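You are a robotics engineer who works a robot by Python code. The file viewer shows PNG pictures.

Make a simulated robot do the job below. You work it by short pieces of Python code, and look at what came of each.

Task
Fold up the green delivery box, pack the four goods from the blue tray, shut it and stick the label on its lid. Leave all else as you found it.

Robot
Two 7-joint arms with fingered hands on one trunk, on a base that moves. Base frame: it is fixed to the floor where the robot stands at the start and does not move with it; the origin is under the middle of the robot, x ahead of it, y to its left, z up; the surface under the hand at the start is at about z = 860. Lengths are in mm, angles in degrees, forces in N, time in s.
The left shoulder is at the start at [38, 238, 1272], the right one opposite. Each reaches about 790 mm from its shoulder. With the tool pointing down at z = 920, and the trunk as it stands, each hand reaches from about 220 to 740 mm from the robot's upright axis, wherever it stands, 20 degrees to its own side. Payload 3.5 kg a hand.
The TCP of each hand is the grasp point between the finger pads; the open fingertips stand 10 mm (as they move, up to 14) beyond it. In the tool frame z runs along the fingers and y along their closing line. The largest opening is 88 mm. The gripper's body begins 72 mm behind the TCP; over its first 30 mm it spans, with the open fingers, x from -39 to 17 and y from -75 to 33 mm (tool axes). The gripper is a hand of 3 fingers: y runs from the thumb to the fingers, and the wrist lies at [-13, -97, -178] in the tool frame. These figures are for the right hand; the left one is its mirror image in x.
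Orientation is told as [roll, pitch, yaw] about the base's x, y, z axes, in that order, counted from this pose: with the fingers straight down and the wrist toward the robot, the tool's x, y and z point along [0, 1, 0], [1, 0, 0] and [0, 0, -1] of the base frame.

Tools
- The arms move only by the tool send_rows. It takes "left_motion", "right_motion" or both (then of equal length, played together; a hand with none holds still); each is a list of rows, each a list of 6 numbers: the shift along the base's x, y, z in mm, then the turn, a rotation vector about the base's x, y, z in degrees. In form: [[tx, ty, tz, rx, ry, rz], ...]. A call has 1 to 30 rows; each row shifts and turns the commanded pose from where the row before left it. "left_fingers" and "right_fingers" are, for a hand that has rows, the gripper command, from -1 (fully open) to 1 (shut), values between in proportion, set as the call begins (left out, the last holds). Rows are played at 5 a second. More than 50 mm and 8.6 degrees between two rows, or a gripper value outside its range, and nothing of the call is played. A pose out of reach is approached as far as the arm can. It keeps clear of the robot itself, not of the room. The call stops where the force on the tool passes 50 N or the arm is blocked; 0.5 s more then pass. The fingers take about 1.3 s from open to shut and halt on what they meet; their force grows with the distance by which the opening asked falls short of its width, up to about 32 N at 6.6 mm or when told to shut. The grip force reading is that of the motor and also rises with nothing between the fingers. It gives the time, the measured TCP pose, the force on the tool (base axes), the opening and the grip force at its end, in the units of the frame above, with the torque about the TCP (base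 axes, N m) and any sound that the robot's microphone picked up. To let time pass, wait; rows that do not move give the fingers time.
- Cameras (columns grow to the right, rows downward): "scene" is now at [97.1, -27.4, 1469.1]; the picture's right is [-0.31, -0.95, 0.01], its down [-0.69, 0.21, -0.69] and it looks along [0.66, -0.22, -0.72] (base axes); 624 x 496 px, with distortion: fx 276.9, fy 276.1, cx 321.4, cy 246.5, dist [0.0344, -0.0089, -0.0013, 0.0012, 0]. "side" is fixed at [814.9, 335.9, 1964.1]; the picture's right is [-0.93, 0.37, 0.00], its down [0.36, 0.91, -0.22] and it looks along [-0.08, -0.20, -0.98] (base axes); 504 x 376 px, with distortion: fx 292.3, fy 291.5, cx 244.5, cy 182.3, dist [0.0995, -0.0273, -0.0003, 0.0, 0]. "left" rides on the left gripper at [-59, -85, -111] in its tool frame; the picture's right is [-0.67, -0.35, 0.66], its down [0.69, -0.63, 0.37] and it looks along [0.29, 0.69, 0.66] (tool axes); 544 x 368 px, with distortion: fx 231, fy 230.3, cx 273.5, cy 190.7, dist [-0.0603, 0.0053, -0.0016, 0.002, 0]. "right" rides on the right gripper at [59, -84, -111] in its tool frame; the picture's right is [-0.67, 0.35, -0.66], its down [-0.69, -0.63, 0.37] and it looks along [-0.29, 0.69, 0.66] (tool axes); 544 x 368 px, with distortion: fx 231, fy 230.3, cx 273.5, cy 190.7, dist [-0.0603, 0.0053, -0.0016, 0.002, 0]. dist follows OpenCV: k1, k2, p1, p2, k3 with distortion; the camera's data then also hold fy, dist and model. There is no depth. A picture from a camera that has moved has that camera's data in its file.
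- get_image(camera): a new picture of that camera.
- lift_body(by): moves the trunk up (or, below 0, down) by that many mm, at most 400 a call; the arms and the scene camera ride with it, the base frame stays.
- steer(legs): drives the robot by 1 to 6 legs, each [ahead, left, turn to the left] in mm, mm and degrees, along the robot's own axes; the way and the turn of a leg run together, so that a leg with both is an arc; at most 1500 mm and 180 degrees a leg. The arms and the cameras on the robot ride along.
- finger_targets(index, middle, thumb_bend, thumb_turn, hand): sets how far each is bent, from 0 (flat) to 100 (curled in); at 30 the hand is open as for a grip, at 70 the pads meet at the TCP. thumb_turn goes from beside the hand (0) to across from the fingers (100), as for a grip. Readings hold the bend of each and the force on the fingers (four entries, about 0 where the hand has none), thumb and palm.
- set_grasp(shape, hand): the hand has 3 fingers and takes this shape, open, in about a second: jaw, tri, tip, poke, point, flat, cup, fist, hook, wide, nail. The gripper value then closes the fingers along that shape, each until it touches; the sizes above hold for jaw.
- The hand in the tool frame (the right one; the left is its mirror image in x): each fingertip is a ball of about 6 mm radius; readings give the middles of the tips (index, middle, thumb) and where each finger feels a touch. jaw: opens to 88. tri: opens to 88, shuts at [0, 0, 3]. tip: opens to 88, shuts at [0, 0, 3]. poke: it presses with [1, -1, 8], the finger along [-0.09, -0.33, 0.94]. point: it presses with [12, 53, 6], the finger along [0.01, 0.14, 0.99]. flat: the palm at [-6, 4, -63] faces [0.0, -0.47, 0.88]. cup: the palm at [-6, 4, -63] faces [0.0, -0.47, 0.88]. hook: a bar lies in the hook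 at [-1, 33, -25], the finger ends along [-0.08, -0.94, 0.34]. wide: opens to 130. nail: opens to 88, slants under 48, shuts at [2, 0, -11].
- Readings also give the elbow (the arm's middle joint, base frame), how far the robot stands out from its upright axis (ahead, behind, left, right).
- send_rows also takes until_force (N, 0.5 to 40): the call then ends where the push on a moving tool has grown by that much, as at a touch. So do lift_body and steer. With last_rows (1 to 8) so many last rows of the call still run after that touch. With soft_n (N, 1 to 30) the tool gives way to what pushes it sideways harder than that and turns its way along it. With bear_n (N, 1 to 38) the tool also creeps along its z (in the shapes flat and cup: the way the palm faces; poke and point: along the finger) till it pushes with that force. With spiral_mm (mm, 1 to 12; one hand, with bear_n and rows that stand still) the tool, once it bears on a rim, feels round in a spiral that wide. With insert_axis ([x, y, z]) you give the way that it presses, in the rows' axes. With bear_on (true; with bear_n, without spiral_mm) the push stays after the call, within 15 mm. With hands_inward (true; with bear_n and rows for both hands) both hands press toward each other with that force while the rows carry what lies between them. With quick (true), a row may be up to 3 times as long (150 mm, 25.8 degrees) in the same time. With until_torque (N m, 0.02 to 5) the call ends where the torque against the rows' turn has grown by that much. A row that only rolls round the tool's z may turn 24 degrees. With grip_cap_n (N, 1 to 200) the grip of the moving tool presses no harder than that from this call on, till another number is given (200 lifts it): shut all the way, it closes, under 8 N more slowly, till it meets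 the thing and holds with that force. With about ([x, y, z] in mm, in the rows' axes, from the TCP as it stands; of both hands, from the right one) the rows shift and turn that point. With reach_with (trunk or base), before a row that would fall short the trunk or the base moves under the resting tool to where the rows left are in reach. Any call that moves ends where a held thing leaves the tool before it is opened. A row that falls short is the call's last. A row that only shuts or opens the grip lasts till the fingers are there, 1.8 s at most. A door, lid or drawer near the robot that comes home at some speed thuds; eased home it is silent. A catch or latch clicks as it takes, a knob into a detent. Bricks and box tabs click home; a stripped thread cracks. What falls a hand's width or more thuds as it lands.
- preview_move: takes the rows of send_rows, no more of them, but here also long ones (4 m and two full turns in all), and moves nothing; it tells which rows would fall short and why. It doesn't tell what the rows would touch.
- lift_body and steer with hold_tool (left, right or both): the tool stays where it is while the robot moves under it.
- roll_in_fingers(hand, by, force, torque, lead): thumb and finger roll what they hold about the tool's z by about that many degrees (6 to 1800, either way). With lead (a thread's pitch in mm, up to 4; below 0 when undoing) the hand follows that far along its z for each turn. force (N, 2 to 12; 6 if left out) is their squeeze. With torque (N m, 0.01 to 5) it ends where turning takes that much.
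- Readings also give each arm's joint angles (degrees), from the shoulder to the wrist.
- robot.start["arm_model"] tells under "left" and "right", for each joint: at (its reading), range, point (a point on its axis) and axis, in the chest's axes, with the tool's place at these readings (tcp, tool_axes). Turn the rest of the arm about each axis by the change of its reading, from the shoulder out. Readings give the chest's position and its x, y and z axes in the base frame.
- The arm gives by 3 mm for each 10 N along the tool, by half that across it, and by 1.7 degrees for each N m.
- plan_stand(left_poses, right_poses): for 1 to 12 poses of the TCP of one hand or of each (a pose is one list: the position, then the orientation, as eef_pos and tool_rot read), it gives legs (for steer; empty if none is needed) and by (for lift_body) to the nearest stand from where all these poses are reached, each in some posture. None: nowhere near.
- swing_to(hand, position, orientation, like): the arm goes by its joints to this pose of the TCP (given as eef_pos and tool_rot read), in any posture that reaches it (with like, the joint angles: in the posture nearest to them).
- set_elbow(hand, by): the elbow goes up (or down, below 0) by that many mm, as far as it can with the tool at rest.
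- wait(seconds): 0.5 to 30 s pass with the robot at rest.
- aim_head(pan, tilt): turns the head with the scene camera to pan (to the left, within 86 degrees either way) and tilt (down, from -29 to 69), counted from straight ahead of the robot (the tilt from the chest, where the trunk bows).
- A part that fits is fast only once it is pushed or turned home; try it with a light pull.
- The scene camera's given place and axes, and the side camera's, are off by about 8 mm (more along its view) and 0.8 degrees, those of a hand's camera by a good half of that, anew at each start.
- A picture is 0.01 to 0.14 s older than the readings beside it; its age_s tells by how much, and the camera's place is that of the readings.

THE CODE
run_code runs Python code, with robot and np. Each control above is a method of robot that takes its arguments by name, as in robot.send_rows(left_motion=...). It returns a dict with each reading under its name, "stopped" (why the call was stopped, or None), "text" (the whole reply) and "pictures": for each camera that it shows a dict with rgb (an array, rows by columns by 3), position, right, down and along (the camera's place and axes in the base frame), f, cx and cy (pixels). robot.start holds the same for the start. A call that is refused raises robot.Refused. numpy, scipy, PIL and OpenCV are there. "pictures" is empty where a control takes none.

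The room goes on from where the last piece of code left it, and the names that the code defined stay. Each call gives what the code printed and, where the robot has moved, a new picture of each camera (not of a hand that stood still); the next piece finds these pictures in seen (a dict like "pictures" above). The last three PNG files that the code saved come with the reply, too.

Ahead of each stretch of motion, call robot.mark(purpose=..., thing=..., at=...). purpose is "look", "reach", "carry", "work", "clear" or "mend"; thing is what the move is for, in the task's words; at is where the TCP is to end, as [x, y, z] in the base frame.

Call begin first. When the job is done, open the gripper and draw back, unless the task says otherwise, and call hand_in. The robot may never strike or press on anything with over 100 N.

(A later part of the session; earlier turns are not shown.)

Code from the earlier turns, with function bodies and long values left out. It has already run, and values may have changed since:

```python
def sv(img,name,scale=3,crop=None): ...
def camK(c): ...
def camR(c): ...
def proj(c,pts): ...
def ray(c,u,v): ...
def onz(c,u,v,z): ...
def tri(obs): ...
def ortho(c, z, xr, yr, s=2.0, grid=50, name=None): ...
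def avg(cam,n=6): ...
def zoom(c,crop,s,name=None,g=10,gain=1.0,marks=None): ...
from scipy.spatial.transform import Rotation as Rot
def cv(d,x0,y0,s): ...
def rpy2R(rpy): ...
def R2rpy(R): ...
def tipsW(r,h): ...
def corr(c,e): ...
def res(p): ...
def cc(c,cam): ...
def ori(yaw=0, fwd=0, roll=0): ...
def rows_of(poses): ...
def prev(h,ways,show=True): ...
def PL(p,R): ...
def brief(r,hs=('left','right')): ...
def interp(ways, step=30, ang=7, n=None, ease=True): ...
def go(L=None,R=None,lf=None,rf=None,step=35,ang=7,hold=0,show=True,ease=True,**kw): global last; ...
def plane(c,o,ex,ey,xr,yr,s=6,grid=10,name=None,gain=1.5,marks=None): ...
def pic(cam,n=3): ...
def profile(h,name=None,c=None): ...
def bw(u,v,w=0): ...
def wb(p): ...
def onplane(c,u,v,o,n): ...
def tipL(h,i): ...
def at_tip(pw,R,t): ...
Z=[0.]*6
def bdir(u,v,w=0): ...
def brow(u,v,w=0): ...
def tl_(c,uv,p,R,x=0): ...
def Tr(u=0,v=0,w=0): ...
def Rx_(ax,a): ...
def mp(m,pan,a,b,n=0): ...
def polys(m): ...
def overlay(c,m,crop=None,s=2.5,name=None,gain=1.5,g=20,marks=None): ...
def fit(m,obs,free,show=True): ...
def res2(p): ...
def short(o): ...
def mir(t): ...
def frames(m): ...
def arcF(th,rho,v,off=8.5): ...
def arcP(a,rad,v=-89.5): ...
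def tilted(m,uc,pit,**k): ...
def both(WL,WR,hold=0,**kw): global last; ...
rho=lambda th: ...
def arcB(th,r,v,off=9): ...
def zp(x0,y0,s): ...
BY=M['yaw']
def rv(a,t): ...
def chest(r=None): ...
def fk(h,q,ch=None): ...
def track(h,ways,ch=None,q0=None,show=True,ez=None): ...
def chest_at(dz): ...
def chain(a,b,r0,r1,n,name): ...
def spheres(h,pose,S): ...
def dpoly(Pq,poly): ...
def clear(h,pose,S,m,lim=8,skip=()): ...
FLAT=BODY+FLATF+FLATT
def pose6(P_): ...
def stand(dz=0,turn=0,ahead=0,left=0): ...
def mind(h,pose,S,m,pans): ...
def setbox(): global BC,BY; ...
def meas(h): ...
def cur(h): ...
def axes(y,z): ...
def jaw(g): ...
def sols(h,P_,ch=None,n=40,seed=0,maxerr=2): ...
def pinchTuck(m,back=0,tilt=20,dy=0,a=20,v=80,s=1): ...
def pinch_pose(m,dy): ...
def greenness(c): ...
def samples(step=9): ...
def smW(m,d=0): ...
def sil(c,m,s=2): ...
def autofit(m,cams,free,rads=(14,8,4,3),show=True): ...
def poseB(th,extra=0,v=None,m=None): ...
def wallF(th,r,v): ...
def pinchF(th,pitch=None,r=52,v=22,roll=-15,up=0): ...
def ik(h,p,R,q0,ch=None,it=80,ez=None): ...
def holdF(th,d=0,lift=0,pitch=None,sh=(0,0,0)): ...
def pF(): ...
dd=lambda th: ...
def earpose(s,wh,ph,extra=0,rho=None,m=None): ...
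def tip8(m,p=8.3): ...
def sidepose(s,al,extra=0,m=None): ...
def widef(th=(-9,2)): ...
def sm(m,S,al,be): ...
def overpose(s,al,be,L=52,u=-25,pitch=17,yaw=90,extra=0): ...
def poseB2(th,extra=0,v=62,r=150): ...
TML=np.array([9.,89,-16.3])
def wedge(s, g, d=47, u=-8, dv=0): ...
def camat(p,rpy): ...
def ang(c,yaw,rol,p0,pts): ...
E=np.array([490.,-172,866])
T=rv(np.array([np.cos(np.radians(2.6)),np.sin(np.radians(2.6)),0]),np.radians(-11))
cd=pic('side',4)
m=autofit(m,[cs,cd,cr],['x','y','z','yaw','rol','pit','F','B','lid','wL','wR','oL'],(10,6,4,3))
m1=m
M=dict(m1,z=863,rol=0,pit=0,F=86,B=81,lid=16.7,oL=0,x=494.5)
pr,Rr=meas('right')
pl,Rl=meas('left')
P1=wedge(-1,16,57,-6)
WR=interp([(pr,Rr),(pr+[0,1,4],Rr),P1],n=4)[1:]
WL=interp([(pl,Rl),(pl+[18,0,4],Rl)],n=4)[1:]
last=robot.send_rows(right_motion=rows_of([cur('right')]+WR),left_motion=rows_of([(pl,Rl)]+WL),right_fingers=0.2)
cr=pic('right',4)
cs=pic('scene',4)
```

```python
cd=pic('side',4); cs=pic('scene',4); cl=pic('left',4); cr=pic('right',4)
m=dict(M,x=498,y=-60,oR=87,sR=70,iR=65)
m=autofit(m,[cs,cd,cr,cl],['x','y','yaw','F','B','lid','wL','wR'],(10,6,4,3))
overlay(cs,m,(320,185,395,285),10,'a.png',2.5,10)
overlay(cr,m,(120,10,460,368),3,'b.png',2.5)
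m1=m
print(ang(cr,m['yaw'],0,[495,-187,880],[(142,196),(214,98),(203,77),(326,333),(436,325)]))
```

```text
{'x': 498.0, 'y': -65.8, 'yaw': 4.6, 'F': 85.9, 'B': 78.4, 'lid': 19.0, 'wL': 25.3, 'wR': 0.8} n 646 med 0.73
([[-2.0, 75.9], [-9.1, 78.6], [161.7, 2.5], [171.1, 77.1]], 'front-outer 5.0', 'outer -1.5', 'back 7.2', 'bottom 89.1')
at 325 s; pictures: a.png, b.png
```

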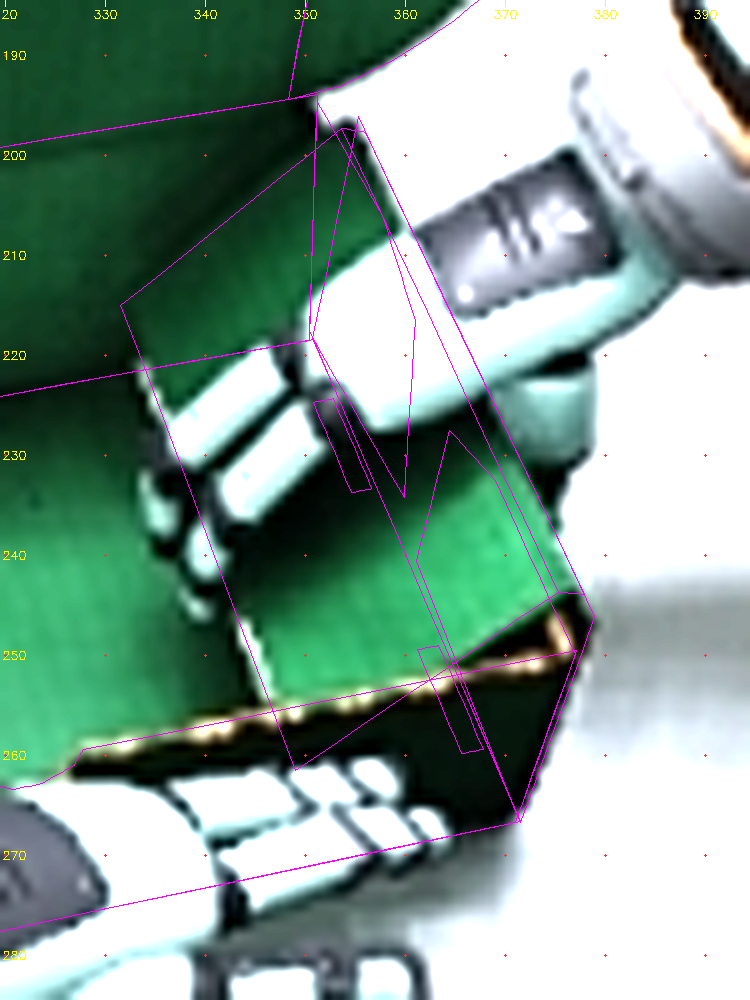

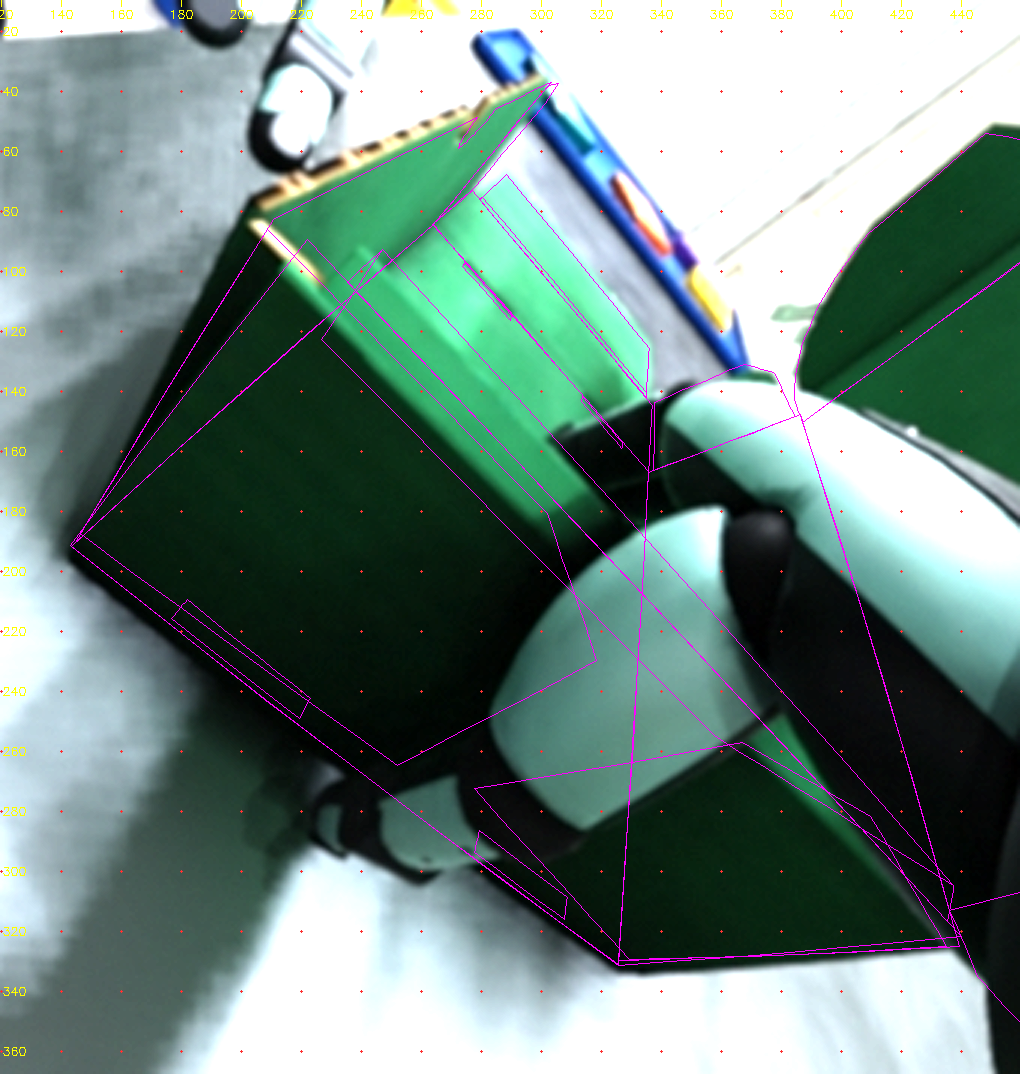

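```python
M=dict(m1); setbox()
pl,Rl=meas('left'); pr,Rr=meas('right')
Rb=ori(BY-93.3,19.8,8.6)
ways=[at_tip(bw(-112,-60,85),ori(BY-66,8),TML),at_tip(bw(-108,90,112),ori(BY-80,14),TML),at_tip(bw(-30,205,120),ori(BY-88,16,0),TML),at_tip(bw(90,215,130),ori(BY-92,18,4),TML),at_tip(bw(146,165,148),Rb,TML),at_tip(bw(142,78,154),Rb,TML)]
track('left',ways)
print([clear('left',P_,FLAT,M,9) for P_ in interp([(pl,Rl)]+ways,20,7)])
for u in (130,125,120,115,110): print(u,clear('left',at_tip(bw(u,78,154),Rb,TML),FLAT,M,15))
print(short(prev('left',ways,False)))
```

```text
[342 -63 916] q [ 30  20 -43 124  56 -93  40] err 0 0.0 elb [214 291 948] wr [ 296   49 1079]
[354  93 934] q [ 16  51 -22 130  90 -69  -1] err 0 0.0 elb [ 162  450 1013] wr [ 332  229 1083]
[433 216 939] q [ 18  60 -12 103 129 -80 -37] err 0 0.0 elb [ 170  478 1056] wr [ 430  358 1084]
[561 235 946] q [ 43  50 -19  64 137 -97 -51] err 0 0.0 elb [ 272  411 1072] wr [ 557  382 1086]
[626 189 961] q [ 59  40 -20  41 133 -99 -61] err 0 0.0 elb [ 328  342 1100] wr [ 616  340 1096]
[629 101 967] q [ 61  33 -24  47 126 -89 -57] err 0 0.0 elb [ 337  309 1094] wr [ 619  253 1102]
[{'middle-F': 4}, {}, {}, {}, {}, {}, {}, {}, {}, {}, {}, {}, {}, {}, {}, {}, {}, {}, {}, {}, {}, {}, {}, {}, {}, {}, {}, {}, {}, {}, {}, {}, {}, {}, {}, {}, {}]
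130 {'thumb-lid': 8, 'thumb-wL': 1}
125 {'index-lid': 12, 'thumb-lid': 8, 'thumb-wL': -3, 'index-wL': 13}
120 {'index-lid': 7, 'thumb-lid': 9, 'index-wL': 8, 'thumb-wL': -8}
115 {'thumb-lid': 11, 'index-lid': 2, 'index-wL': 4, 'thumb-wL': -6}
110 {'thumb-lid': 15, 'index-lid': -3, 'index-wL': -1, 'thumb-wL': -6}
every row is in reach
at 325 s; pictures: scene, side
```

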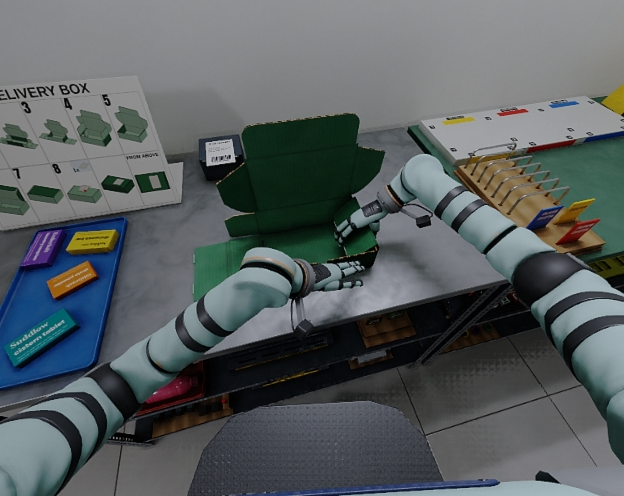

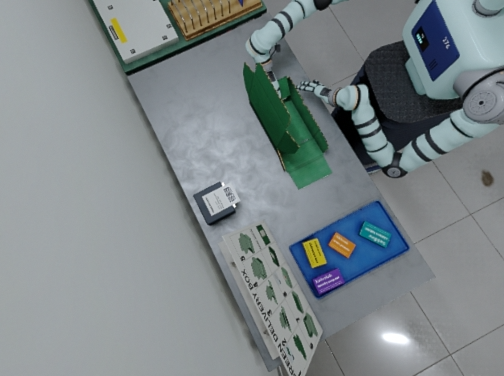

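```python
o=robot.get_image(camera='right'); print(o['text'][:1500]); print([k for k in o.keys()])
o=prev('right',[cur('right')],False); print(o['text'][:1200])
zoom(pic('right',2),(120,20,460,368),3,'b.png',20,2.5)
```

```text
taken
['stopped', 'text', 'taken', 'pictures']
every row is in reach
right fingertips at the last pose, as now bent (base frame): [[488.0, -130.0, 883.0], [503.0, -132.0, 883.0], [497.0, -204.0, 874.0]]
at 325 s; pictures: scene, side, b.png
```

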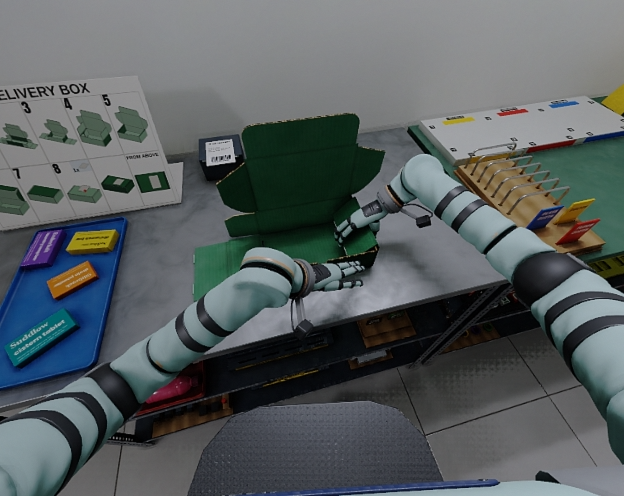

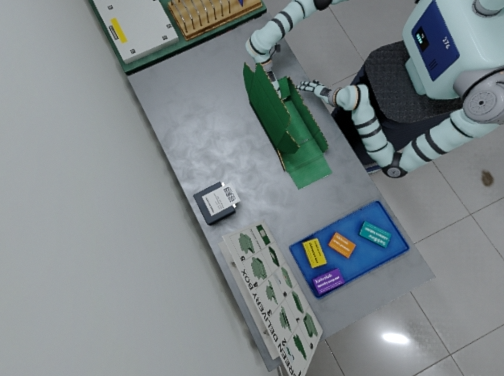

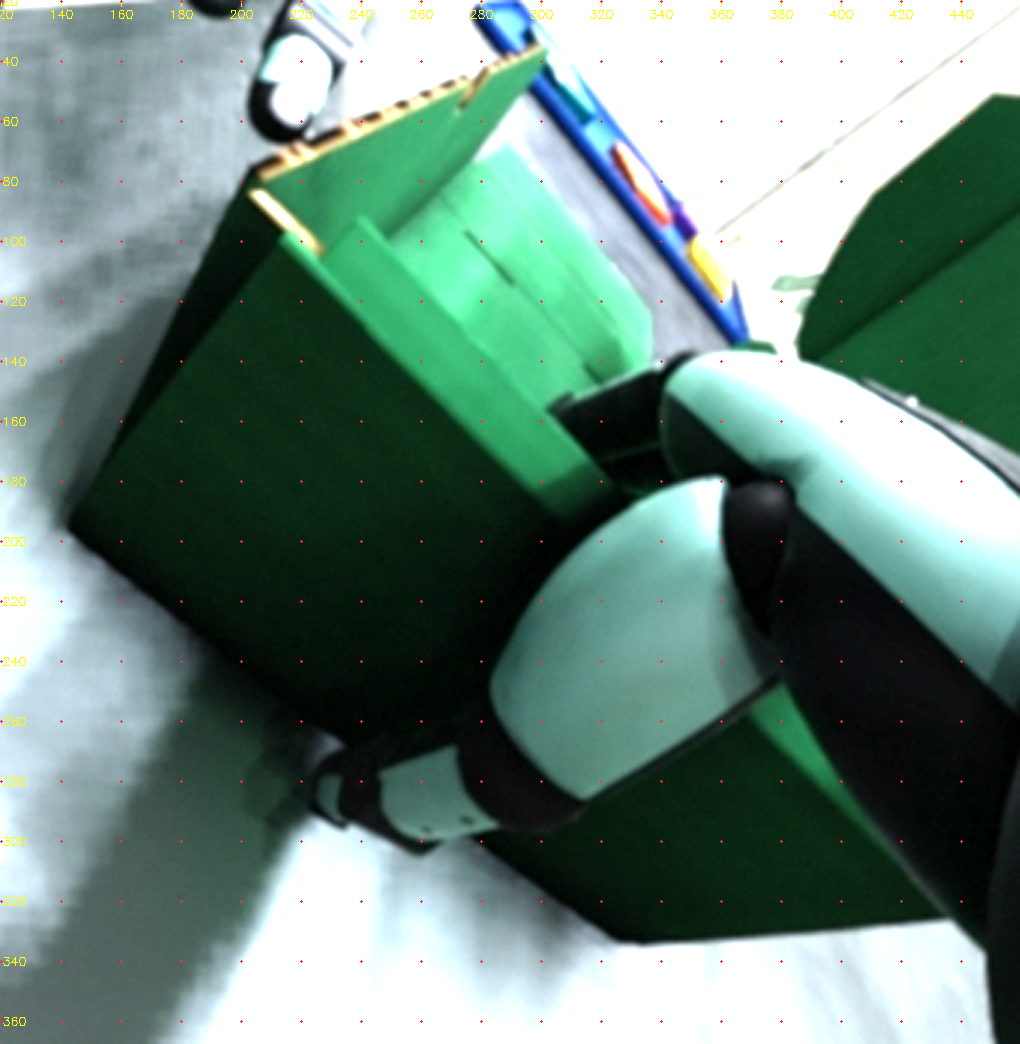

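```python
ways=[at_tip(bw(-112,-60,85),ori(BY-66,8),TML),at_tip(bw(-108,90,112),ori(BY-80,14),TML),at_tip(bw(-30,205,120),ori(BY-88,16,0),TML),at_tip(bw(90,215,130),ori(BY-92,18,4),TML),at_tip(bw(143,160,150),Rb,TML),at_tip(bw(141,62,162),Rb,TML)]
WL=interp([(pl,Rl)]+ways,38,7)[1:]
WL+=[at_tip(bw(u,58,163),Rb,TML) for u in (130,121,113,107)]
R1=(np.array([497.,-171,892]),ori(94,12))
WR=interp([(pr,Rr),R1],n=3,ease=False)[1:]; WR+=[R1]*(len(WL)-3)
print(len(WL))
robot.mark(purpose='work',thing='back wall of the green delivery box (hold it upright by the lid)',at=[float(x) for x in WL[-1][0]])
last=robot.send_rows(left_motion=rows_of([(pl,Rl)]+WL),right_motion=rows_of([(pr,Rr)]+WR)); brief(last)
cd=pic('side',4); cs=pic('scene',4); cl=pic('left',4); cr=pic('right',4)
m=autofit(dict(M,B=86),[cs,cd,cr,cl],['x','y','yaw','F','B','lid','wL','wR'],(12,8,5,3))
overlay(cs,m,(180,100,420,320),4.5,'a.png',2.0)
overlay(cr,m,(120,10,460,368),3,'b.png',2.5)
overlay(cl,m,(140,0,544,368),2.6,'c.png',2.0)
m1=m
```

```text
24
t 330.5 stopped: None
left pos [595.6, 79.2, 974.7] rot [9.0, -19.7, -91.8] F [-0.1, 0.2, -0.1] T [0.02, -0.01, -0.02] w 80.4 gf 0.1 flat
   bend [1.0, 1.0, 32.0, 0.0] ff [0.0, 0.0, 0.0, 0.1, 0.1, 0.0] tips [[-9.0, 80.7, -20.3], [9.1, 85.4, -11.9], [-34.0, 47.9, -40.4]] 
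   tipsW [[581.4, 9.9, 1019.5], [600.3, 3.1, 1015.9], [554.7, 47.0, 1023.4]] elbow [313.6, 335.2, 1067.0] q [53.2, 36.0, -23.0, 66.8, 121.0, -84.9, -45.8]
right pos [497.7, -170.8, 890.5] rot [0.0, -12.0, 94.1] F [-0.3, 0.2, -0.5] T [0.03, 0.03, 0.04] w 26.7 gf 0.2 wide
   bend [56.0, 55.0, 59.0, 100.0] ff [0.6, 0.6, 0.0, 0.1, 1.2, 0.1] tips [[6.1, 20.1, 4.4], [-10.3, 21.4, 3.4], [-0.2, -19.8, 3.1]] 
   tipsW [[490.1, -150.7, 890.4], [506.4, -148.5, 891.6], [499.2, -189.5, 883.4]] elbow [239.6, -376.5, 1057.3] q [54.0, 33.6, -37.5, 62.9, 129.6, -94.7, -50.2]
  > right_touch: [[5.2, 16.3, 4.4], [-10.2, 17.2, 5.0], [-0.1, -14.8, 4.6]]
  > left joints allow a turn about the tool's z of: [50.0, -210.0]
  > right joints allow a turn about the tool's z of: [170.0, -50.0]
{'x': 494.4, 'y': -56.2, 'yaw': 8.1, 'F': 84.0, 'B': 89.0, 'lid': 11.6, 'wL': 23.0, 'wR': 0.1} n 680 med 0.72
at 330 s; pictures: scene, right, left, side, a.png, b.png, c.png
```

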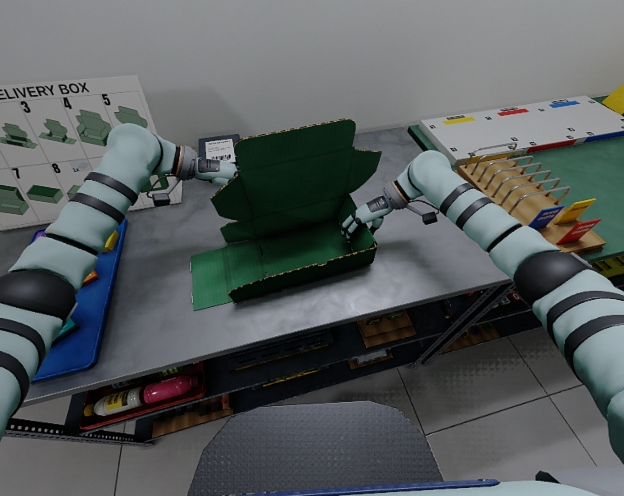

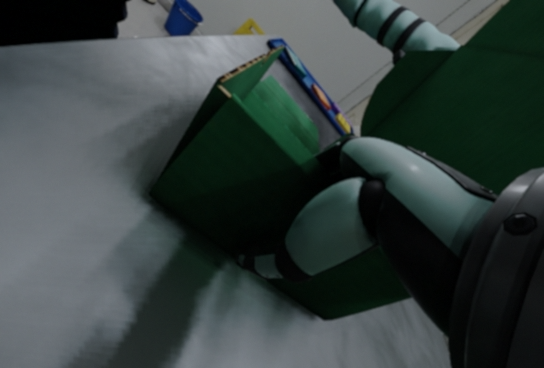

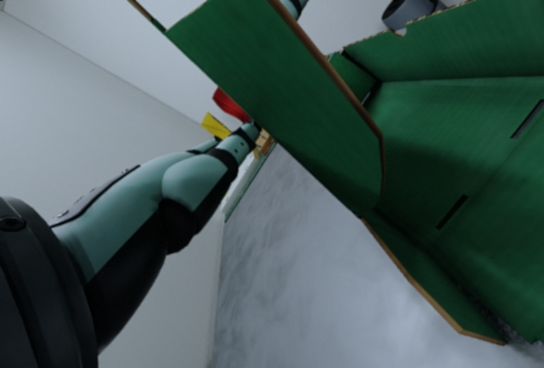

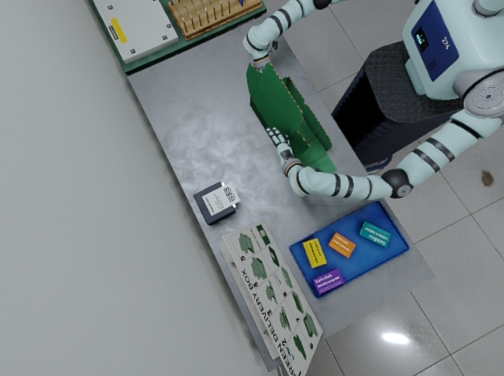

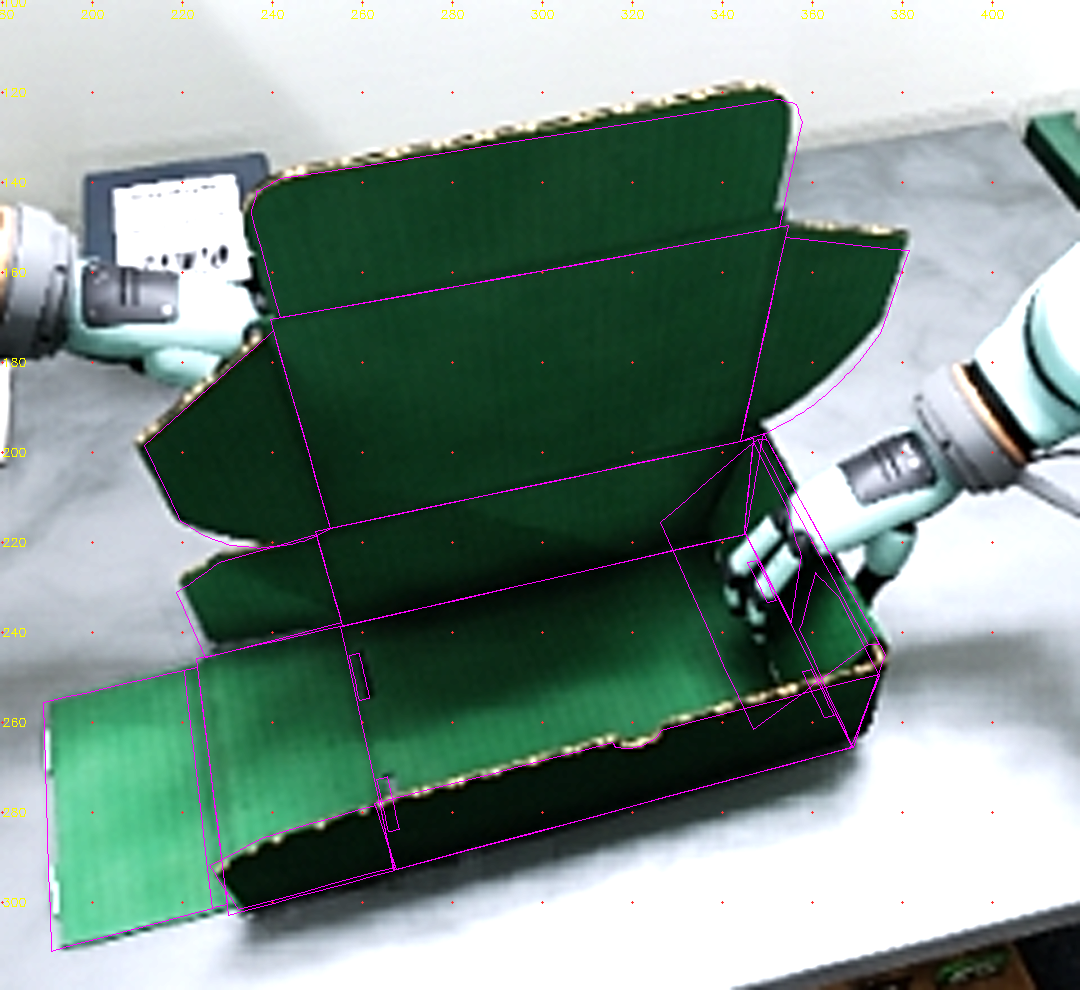

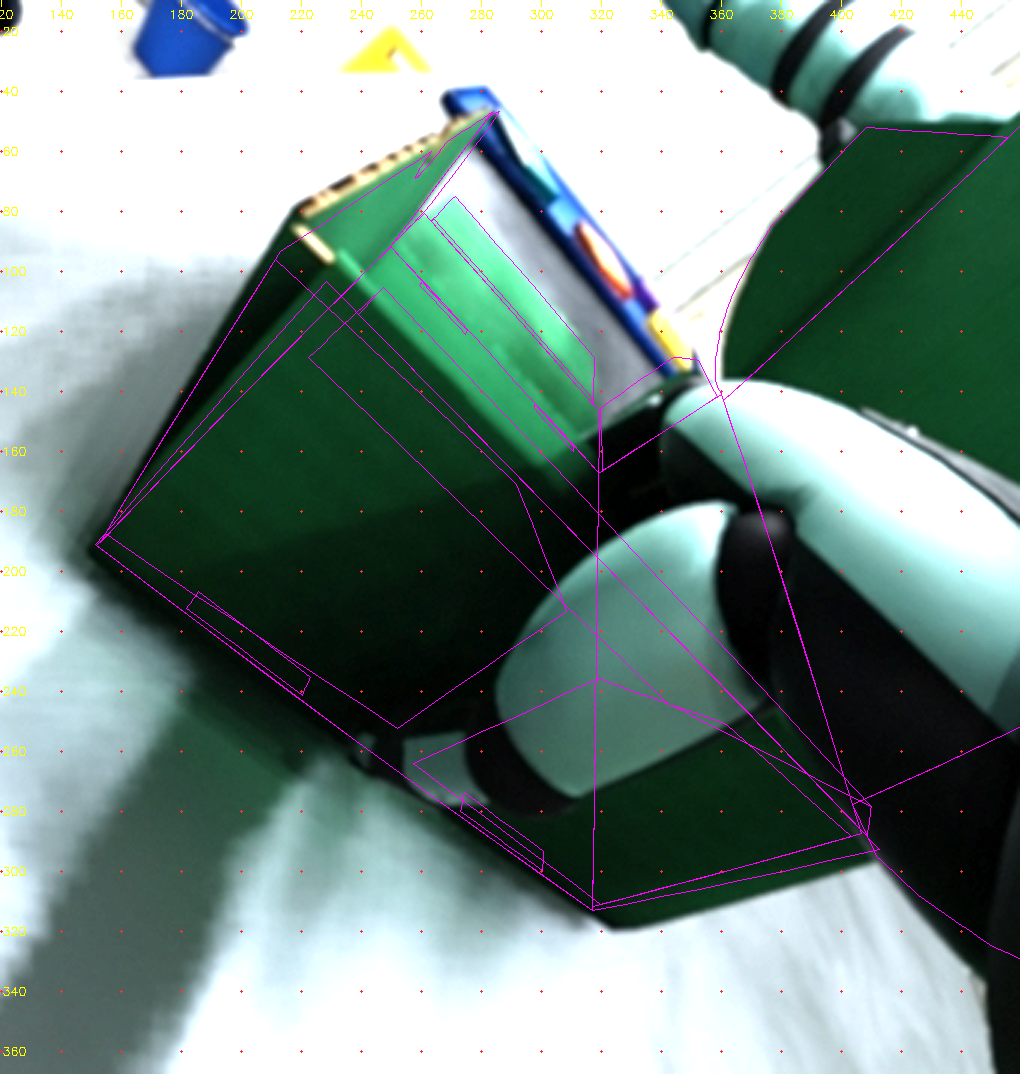

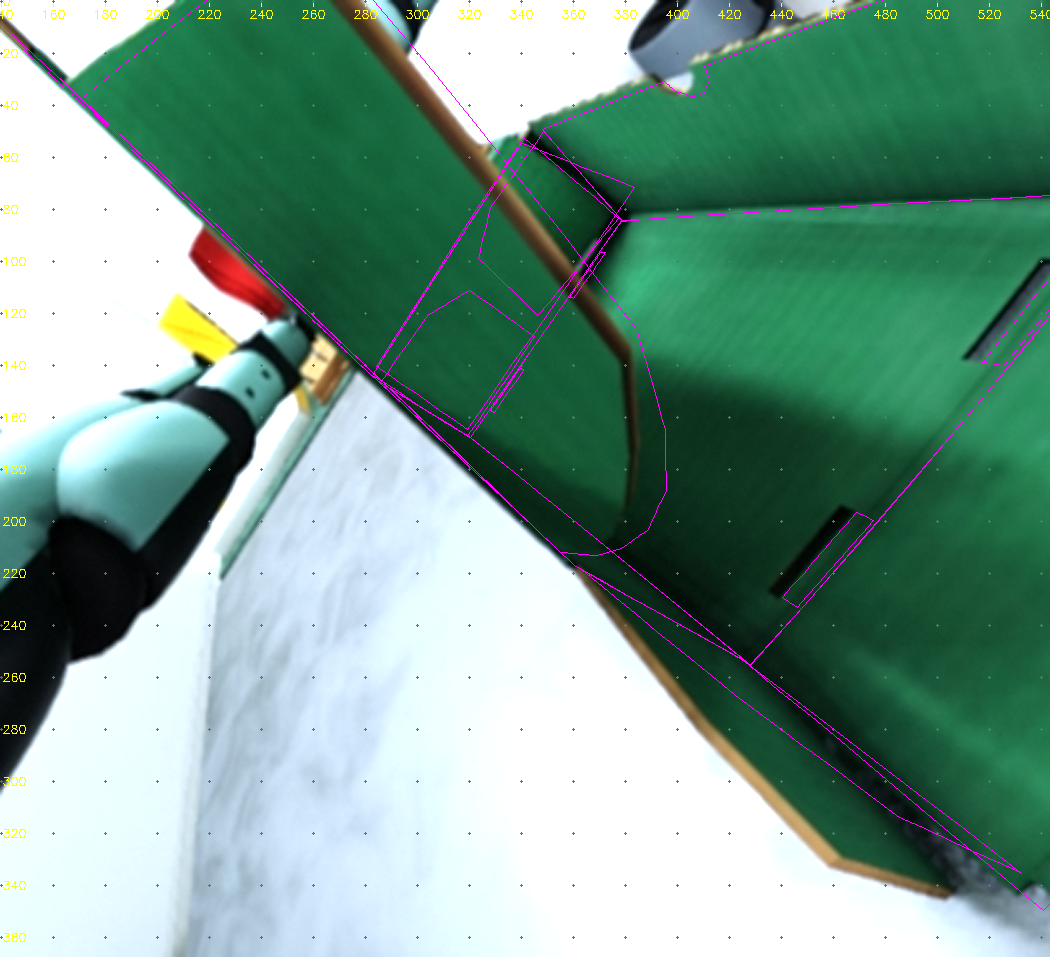

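```python
m=autofit(dict(m1,sR=80,iR=78,oR=90),[cs,cd,cr,cl],['x','y','z','rol','pit','yaw','F','B','lid','wL','wR','eBL','oL'],(6,4,3,2))
overlay(cs,m,(180,100,420,320),4.5,'a.png',2.0)
overlay(cr,m,(120,10,460,368),3,'b.png',2.5)
zoom(cl,(310,30,410,130),9,'c.png',10,3.0)
m1=m
```

```text
{'x': 494.2, 'y': -59.6, 'z': 864.7, 'rol': -1.6, 'pit': 0.2, 'yaw': 7.8, 'F': 85.4, 'B': 88.9, 'lid': 11.9, 'wL': 23.0, 'wR': 0.2, 'eBL': -4.8, 'oL': 3.0} n 653 med 0.39
at 330 s; pictures: a.png, b.png, c.png
```

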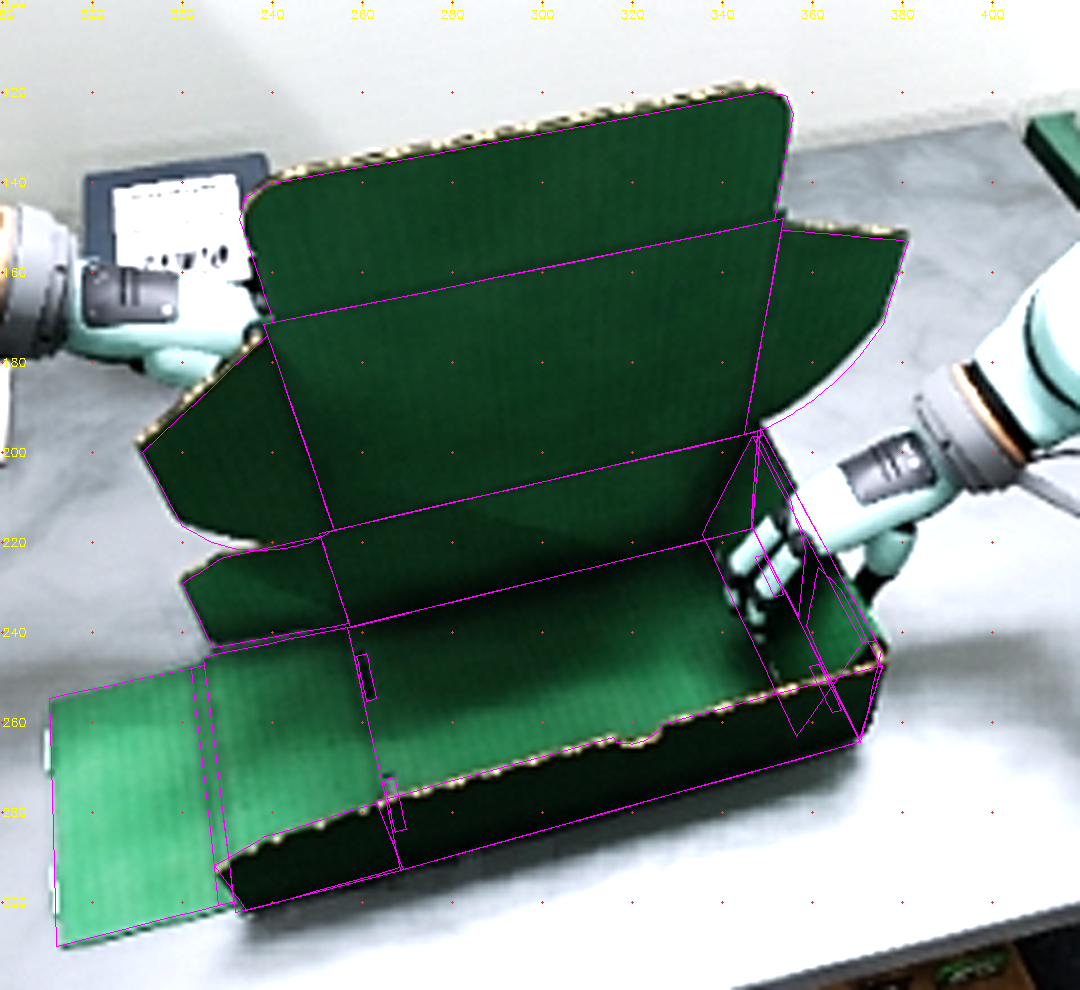

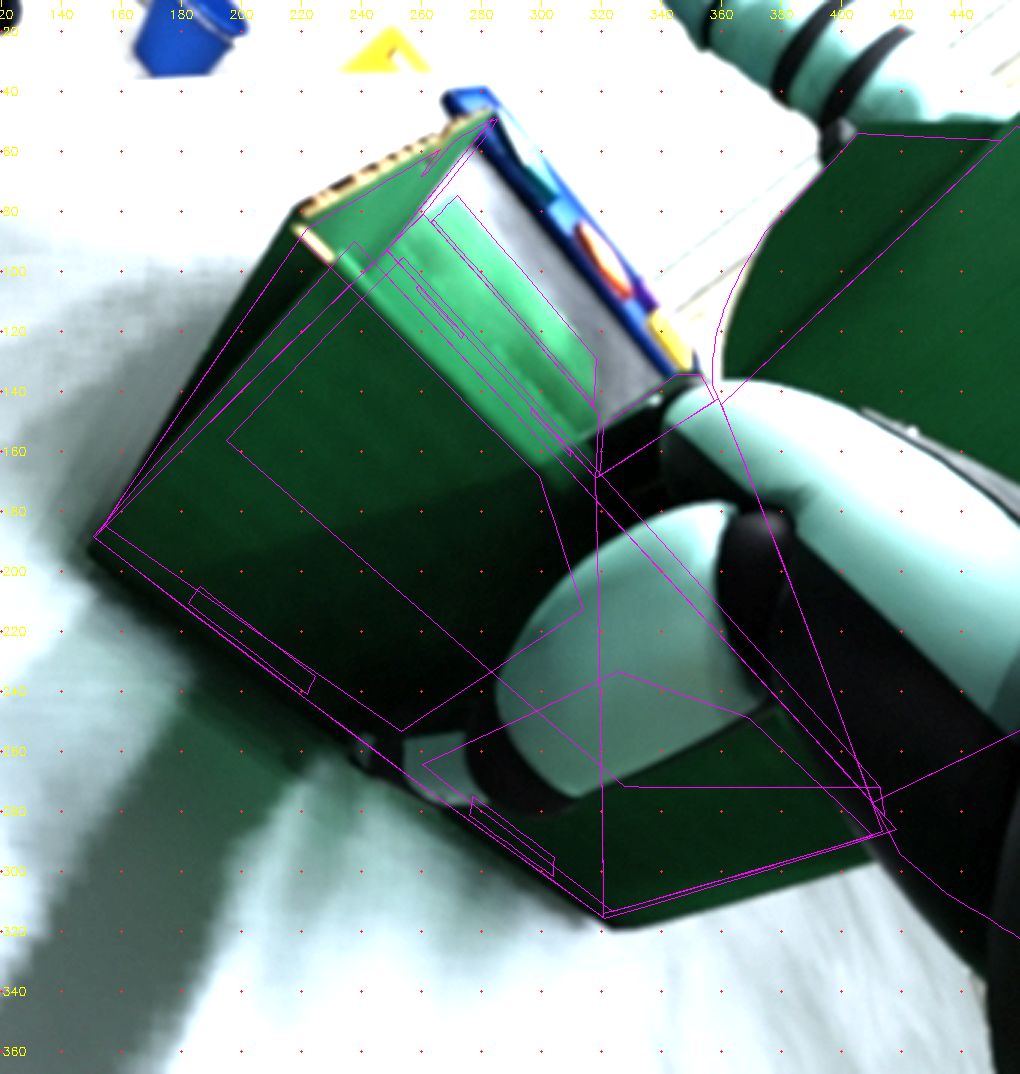

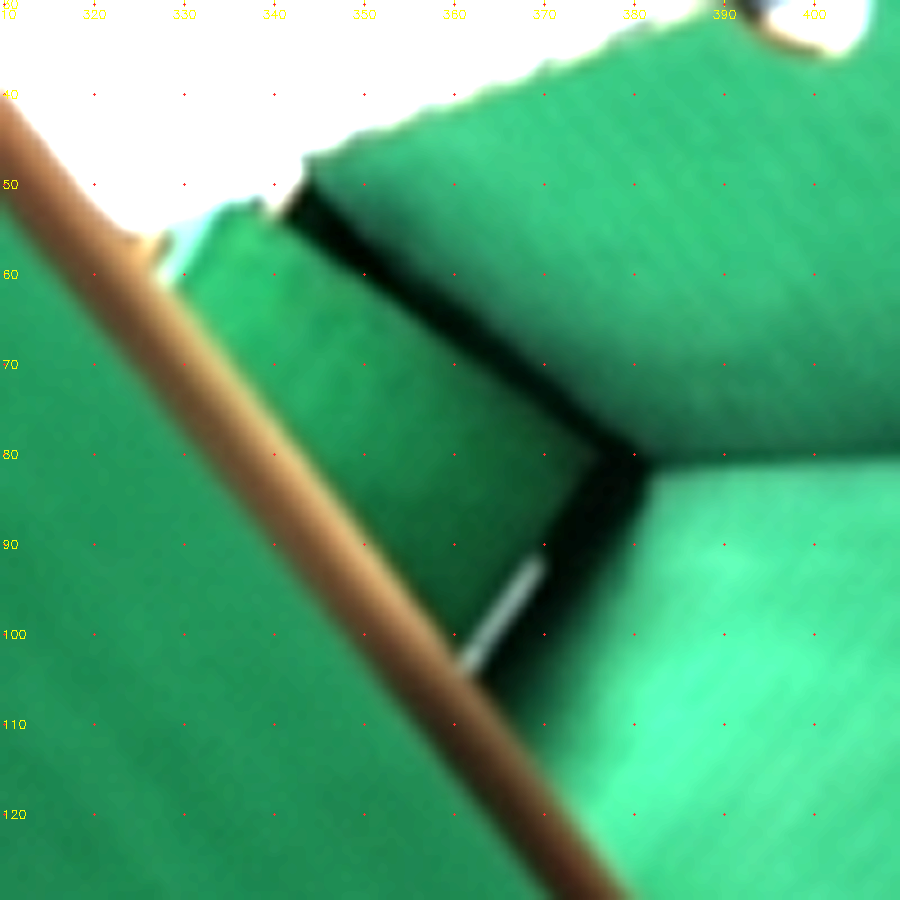

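```python
M=dict(m1,z=863,rol=0,pit=0,oL=0); setbox()
pr,Rr=meas('right')
R2=(np.array([500.,-171,881]),ori(97.5,9))
robot.mark(purpose='work',thing='right inner wall of the green delivery box',at=[500.,-174.,879.])
last=robot.send_rows(right_motion=rows_of(interp([(pr,Rr),R2],n=3,ease=False))); brief(last,('right',))
pr,Rr=meas('right')
last=robot.send_rows(right_motion=rows_of(interp([(pr,Rr),(np.array([500.5,-175,880]),ori(97.5,6))],n=3,ease=False))+[Z]*4,right_fingers=1); brief(last)
cl=pic('left',4); cr=pic('right',4); cs=pic('scene',4)
zoom(cr,(120,10,460,368),3,'b.png',20,2.5)
zoom(cl,(310,30,410,130),9,'c.png',10,3.0)
zoom(cs,(320,185,395,285),10,'a.png',10,3.0)
```

```text
t 331.4 stopped: None
right pos [498.8, -171.9, 883.5] rot [0.1, -8.8, 97.3] F [0.1, -1.4, 1.2] T [0.01, 0.0, -0.01] w 29.0 gf 0.9 wide
   bend [56.0, 56.0, 57.0, 100.0] ff [0.7, 0.5, 0.0, 0.0, 1.4, 0.1] tips [[6.1, 20.1, 4.4], [-9.4, 21.5, 3.1], [1.6, -20.5, 2.0]] 
   tipsW [[490.1, -152.3, 882.2], [505.4, -149.2, 883.7], [499.7, -191.9, 878.4]] elbow [247.8, -364.7, 1065.3] q [56.2, 32.0, -39.3, 59.6, 128.8, -97.5, -51.6]
  > right_touch: [[5.2, 16.1, 4.8], [-9.9, 16.9, 4.4], [0.9, -15.1, 3.4]]
  > right joints allow a turn about the tool's z of: [170.0, -40.0]
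t 332.8 stopped: None
left pos [593.9, 79.5, 976.7] rot [9.0, -19.7, -91.8] F [0.0, 0.0, 0.1] T [0.03, -0.03, 0.02] w 80.4 gf 0.0 flat
   bend [1.0, 1.0, 32.0, 0.0] ff [0.0, 0.0, 0.1, 0.0, 0.1, 0.1] tips [[-9.0, 80.7, -20.3], [9.1, 85.4, -11.9], [-34.0, 47.9, -40.4]] 
   tipsW [[579.7, 10.2, 1021.5], [598.6, 3.4, 1017.9], [553.0, 47.3, 1025.4]] elbow [317.0, 334.2, 1065.5] q [53.3, 35.9, -23.0, 66.9, 120.9, -84.9, -45.7]
right pos [502.1, -173.7, 879.1] rot [-0.1, -6.1, 97.4] F [-0.6, 0.8, 0.6] T [0.06, -0.05, -0.03] w 13.0 gf 32.5 wide
   bend [67.0, 66.0, 67.0, 100.0] ff [17.7, 7.9, 0.0, 0.0, 24.6, 1.4] tips [[5.2, 10.9, 2.1], [-8.8, 12.1, 1.4], [1.0, -3.9, 0.3]] 
   tipsW [[495.5, -163.4, 878.2], [509.3, -160.5, 879.0], [501.6, -177.6, 878.4]] elbow [249.6, -363.9, 1064.9] q [56.6, 31.9, -40.3, 59.7, 126.5, -97.0, -51.2]
  > left_mean force: [0.02, -0.08, -0.29]
  > right_mean force: [-0.22, 0.25, 0.08]
  > right_touch: [[6.1, 8.4, 2.0], [-9.0, 8.6, 1.3], [1.6, -0.9, 0.2]]
  > right joints allow a turn about the tool's z of: [200.0, -40.0]
at 333 s; pictures: scene, right, side, b.png, c.png, a.png
```

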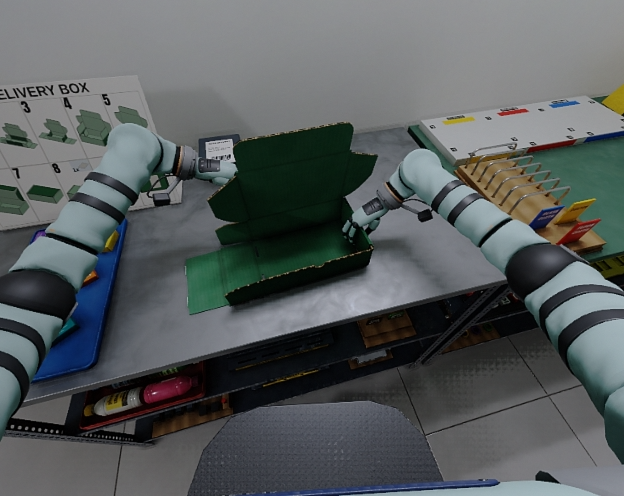

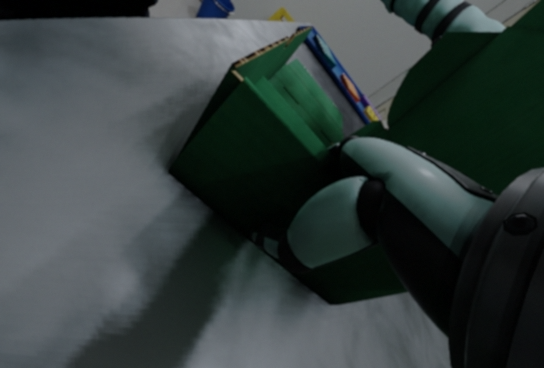

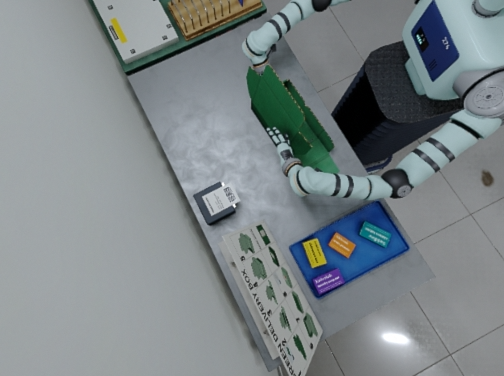

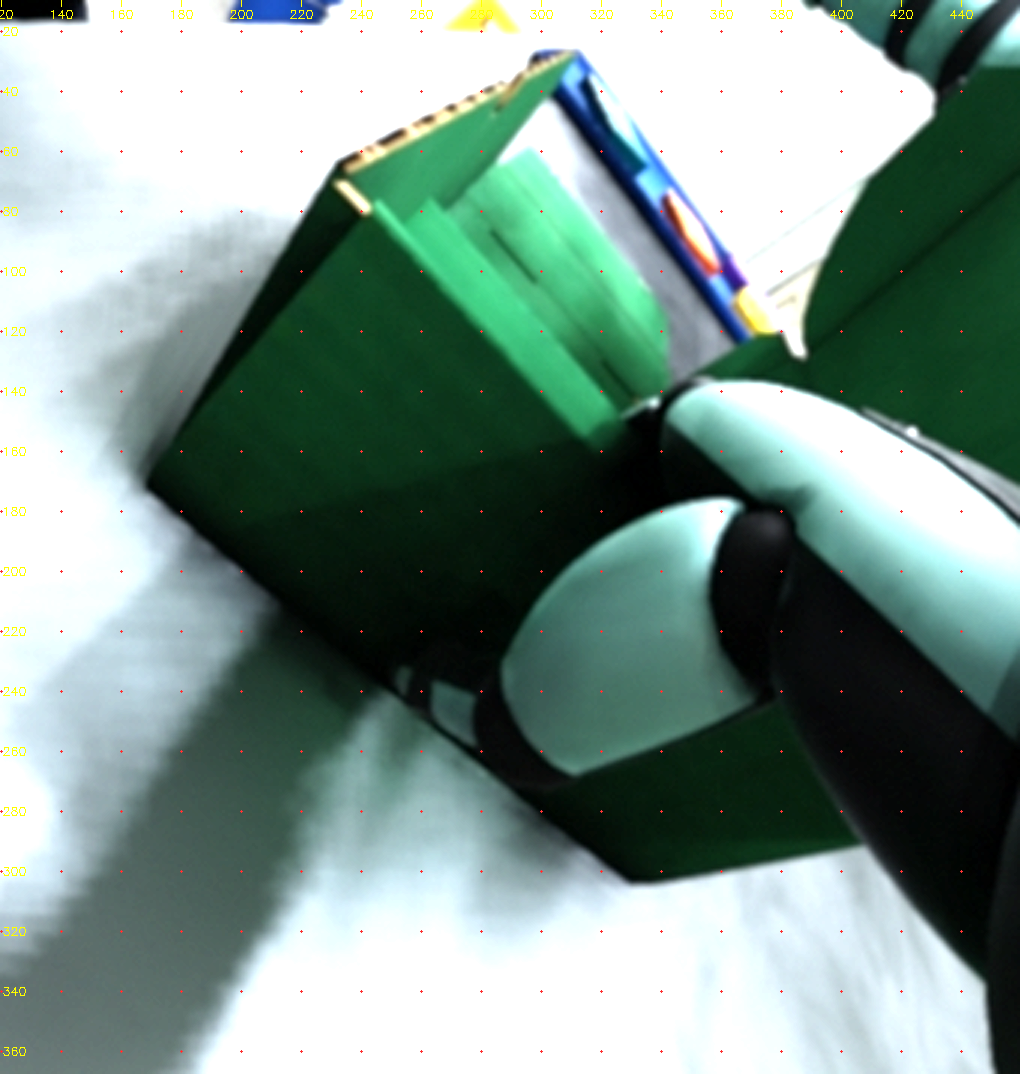

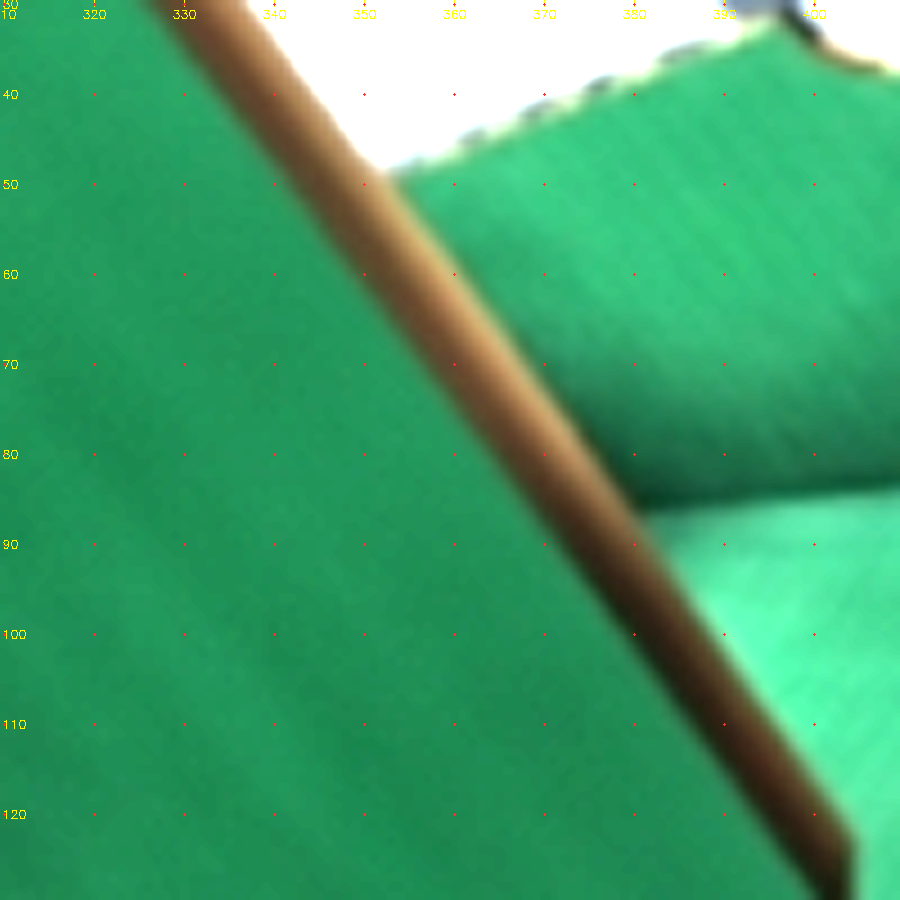

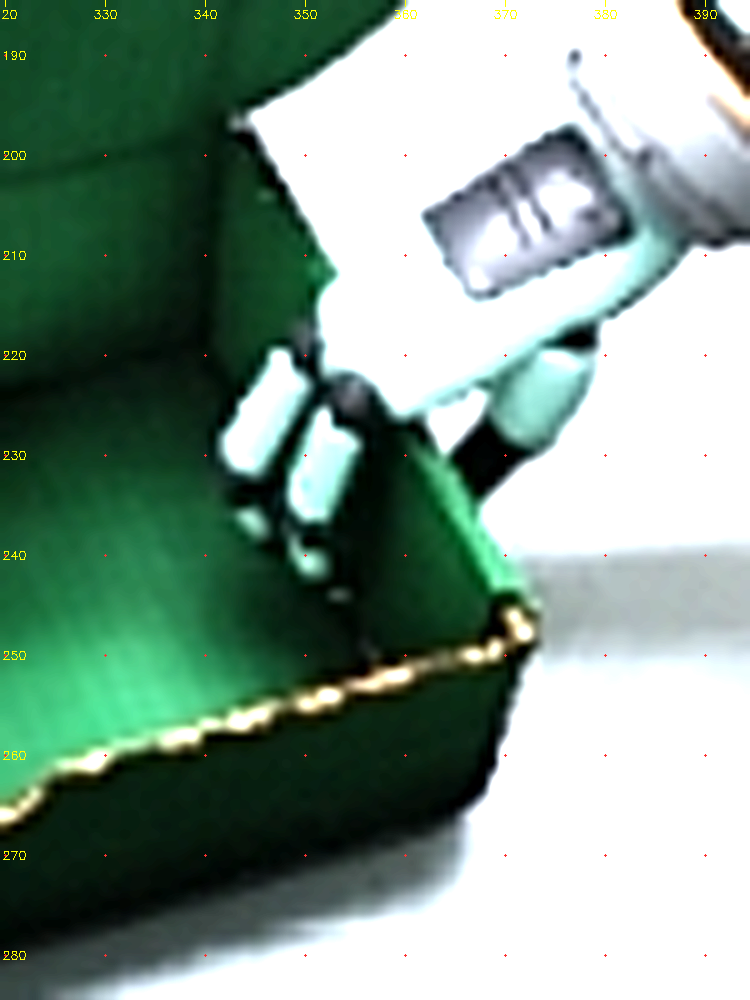

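```python
robot.mark(purpose='work',thing='top of the right side wall of the green delivery box',at=[502.,-174.,872.])
last=robot.send_rows(right_motion=[[0,0,-2.,0,0,0]]*8,until_force=26); brief(last,('right',)); print(last['text'][-400:])
cl=pic('left',4); cr=pic('right',4); cs=pic('scene',4)
zoom(cr,(120,10,460,368),3,'b.png',20,2.5)
zoom(cs,(320,185,395,285),10,'a.png',10,3.0)
```

```text
t 335.0 stopped: stopped in row 8 (right hand): the force on the tool changed by as much as was asked; the commanded pose now lies on the row's line, as far along as the tool got
right pos [502.3, -172.9, 877.7] rot [-0.2, -6.1, 97.5] F [0.8, 0.2, 4.5] T [0.08, 0.05, 0.03] w 11.7 gf 32.3 wide
   bend [67.0, 65.0, 67.0, 100.0] ff [17.2, 9.2, 0.0, 0.2, 26.2, 1.6] tips [[4.0, 11.2, 1.4], [-9.6, 12.1, 2.0], [0.1, -4.5, 0.4]] 
   tipsW [[496.9, -162.2, 877.5], [510.2, -159.5, 877.0], [502.8, -177.3, 876.8]] elbow [249.4, -362.2, 1066.0] q [56.8, 31.6, -40.0, 58.8, 126.7, -97.5, -51.6]
  > right_touch: [[4.2, 9.0, 2.5], [-9.2, 9.0, 1.7], [0.0, 0.1, -0.1]]
  > right joints allow a turn about the tool's z of: [200.0, -40.0]
  > stopped in row 8 (right hand): the force on the tool changed by as much as was asked; the commanded pose now lies on the row's line, as far along as the tool got
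bot x, y, heading: [-12.2, 0.9, -6.5]
stands out: [632.0, 242.0, 440.0, 411.0]
chest position: [-12.6, 4.2, 1202.8]
chest axes: [[0.9898, -0.113, -0.0871], [0.1134, 0.9935, -0.0004], [0.0866, -0.0094, 0.9962]]
head pan, tilt: [-3.0, 48.1]
stopped in row 8 (right hand): the force on the tool changed by as much as was asked; the commanded pose now lies on the row's line, as far along as the tool got
at 335 s; pictures: scene, side, b.png, a.png
```

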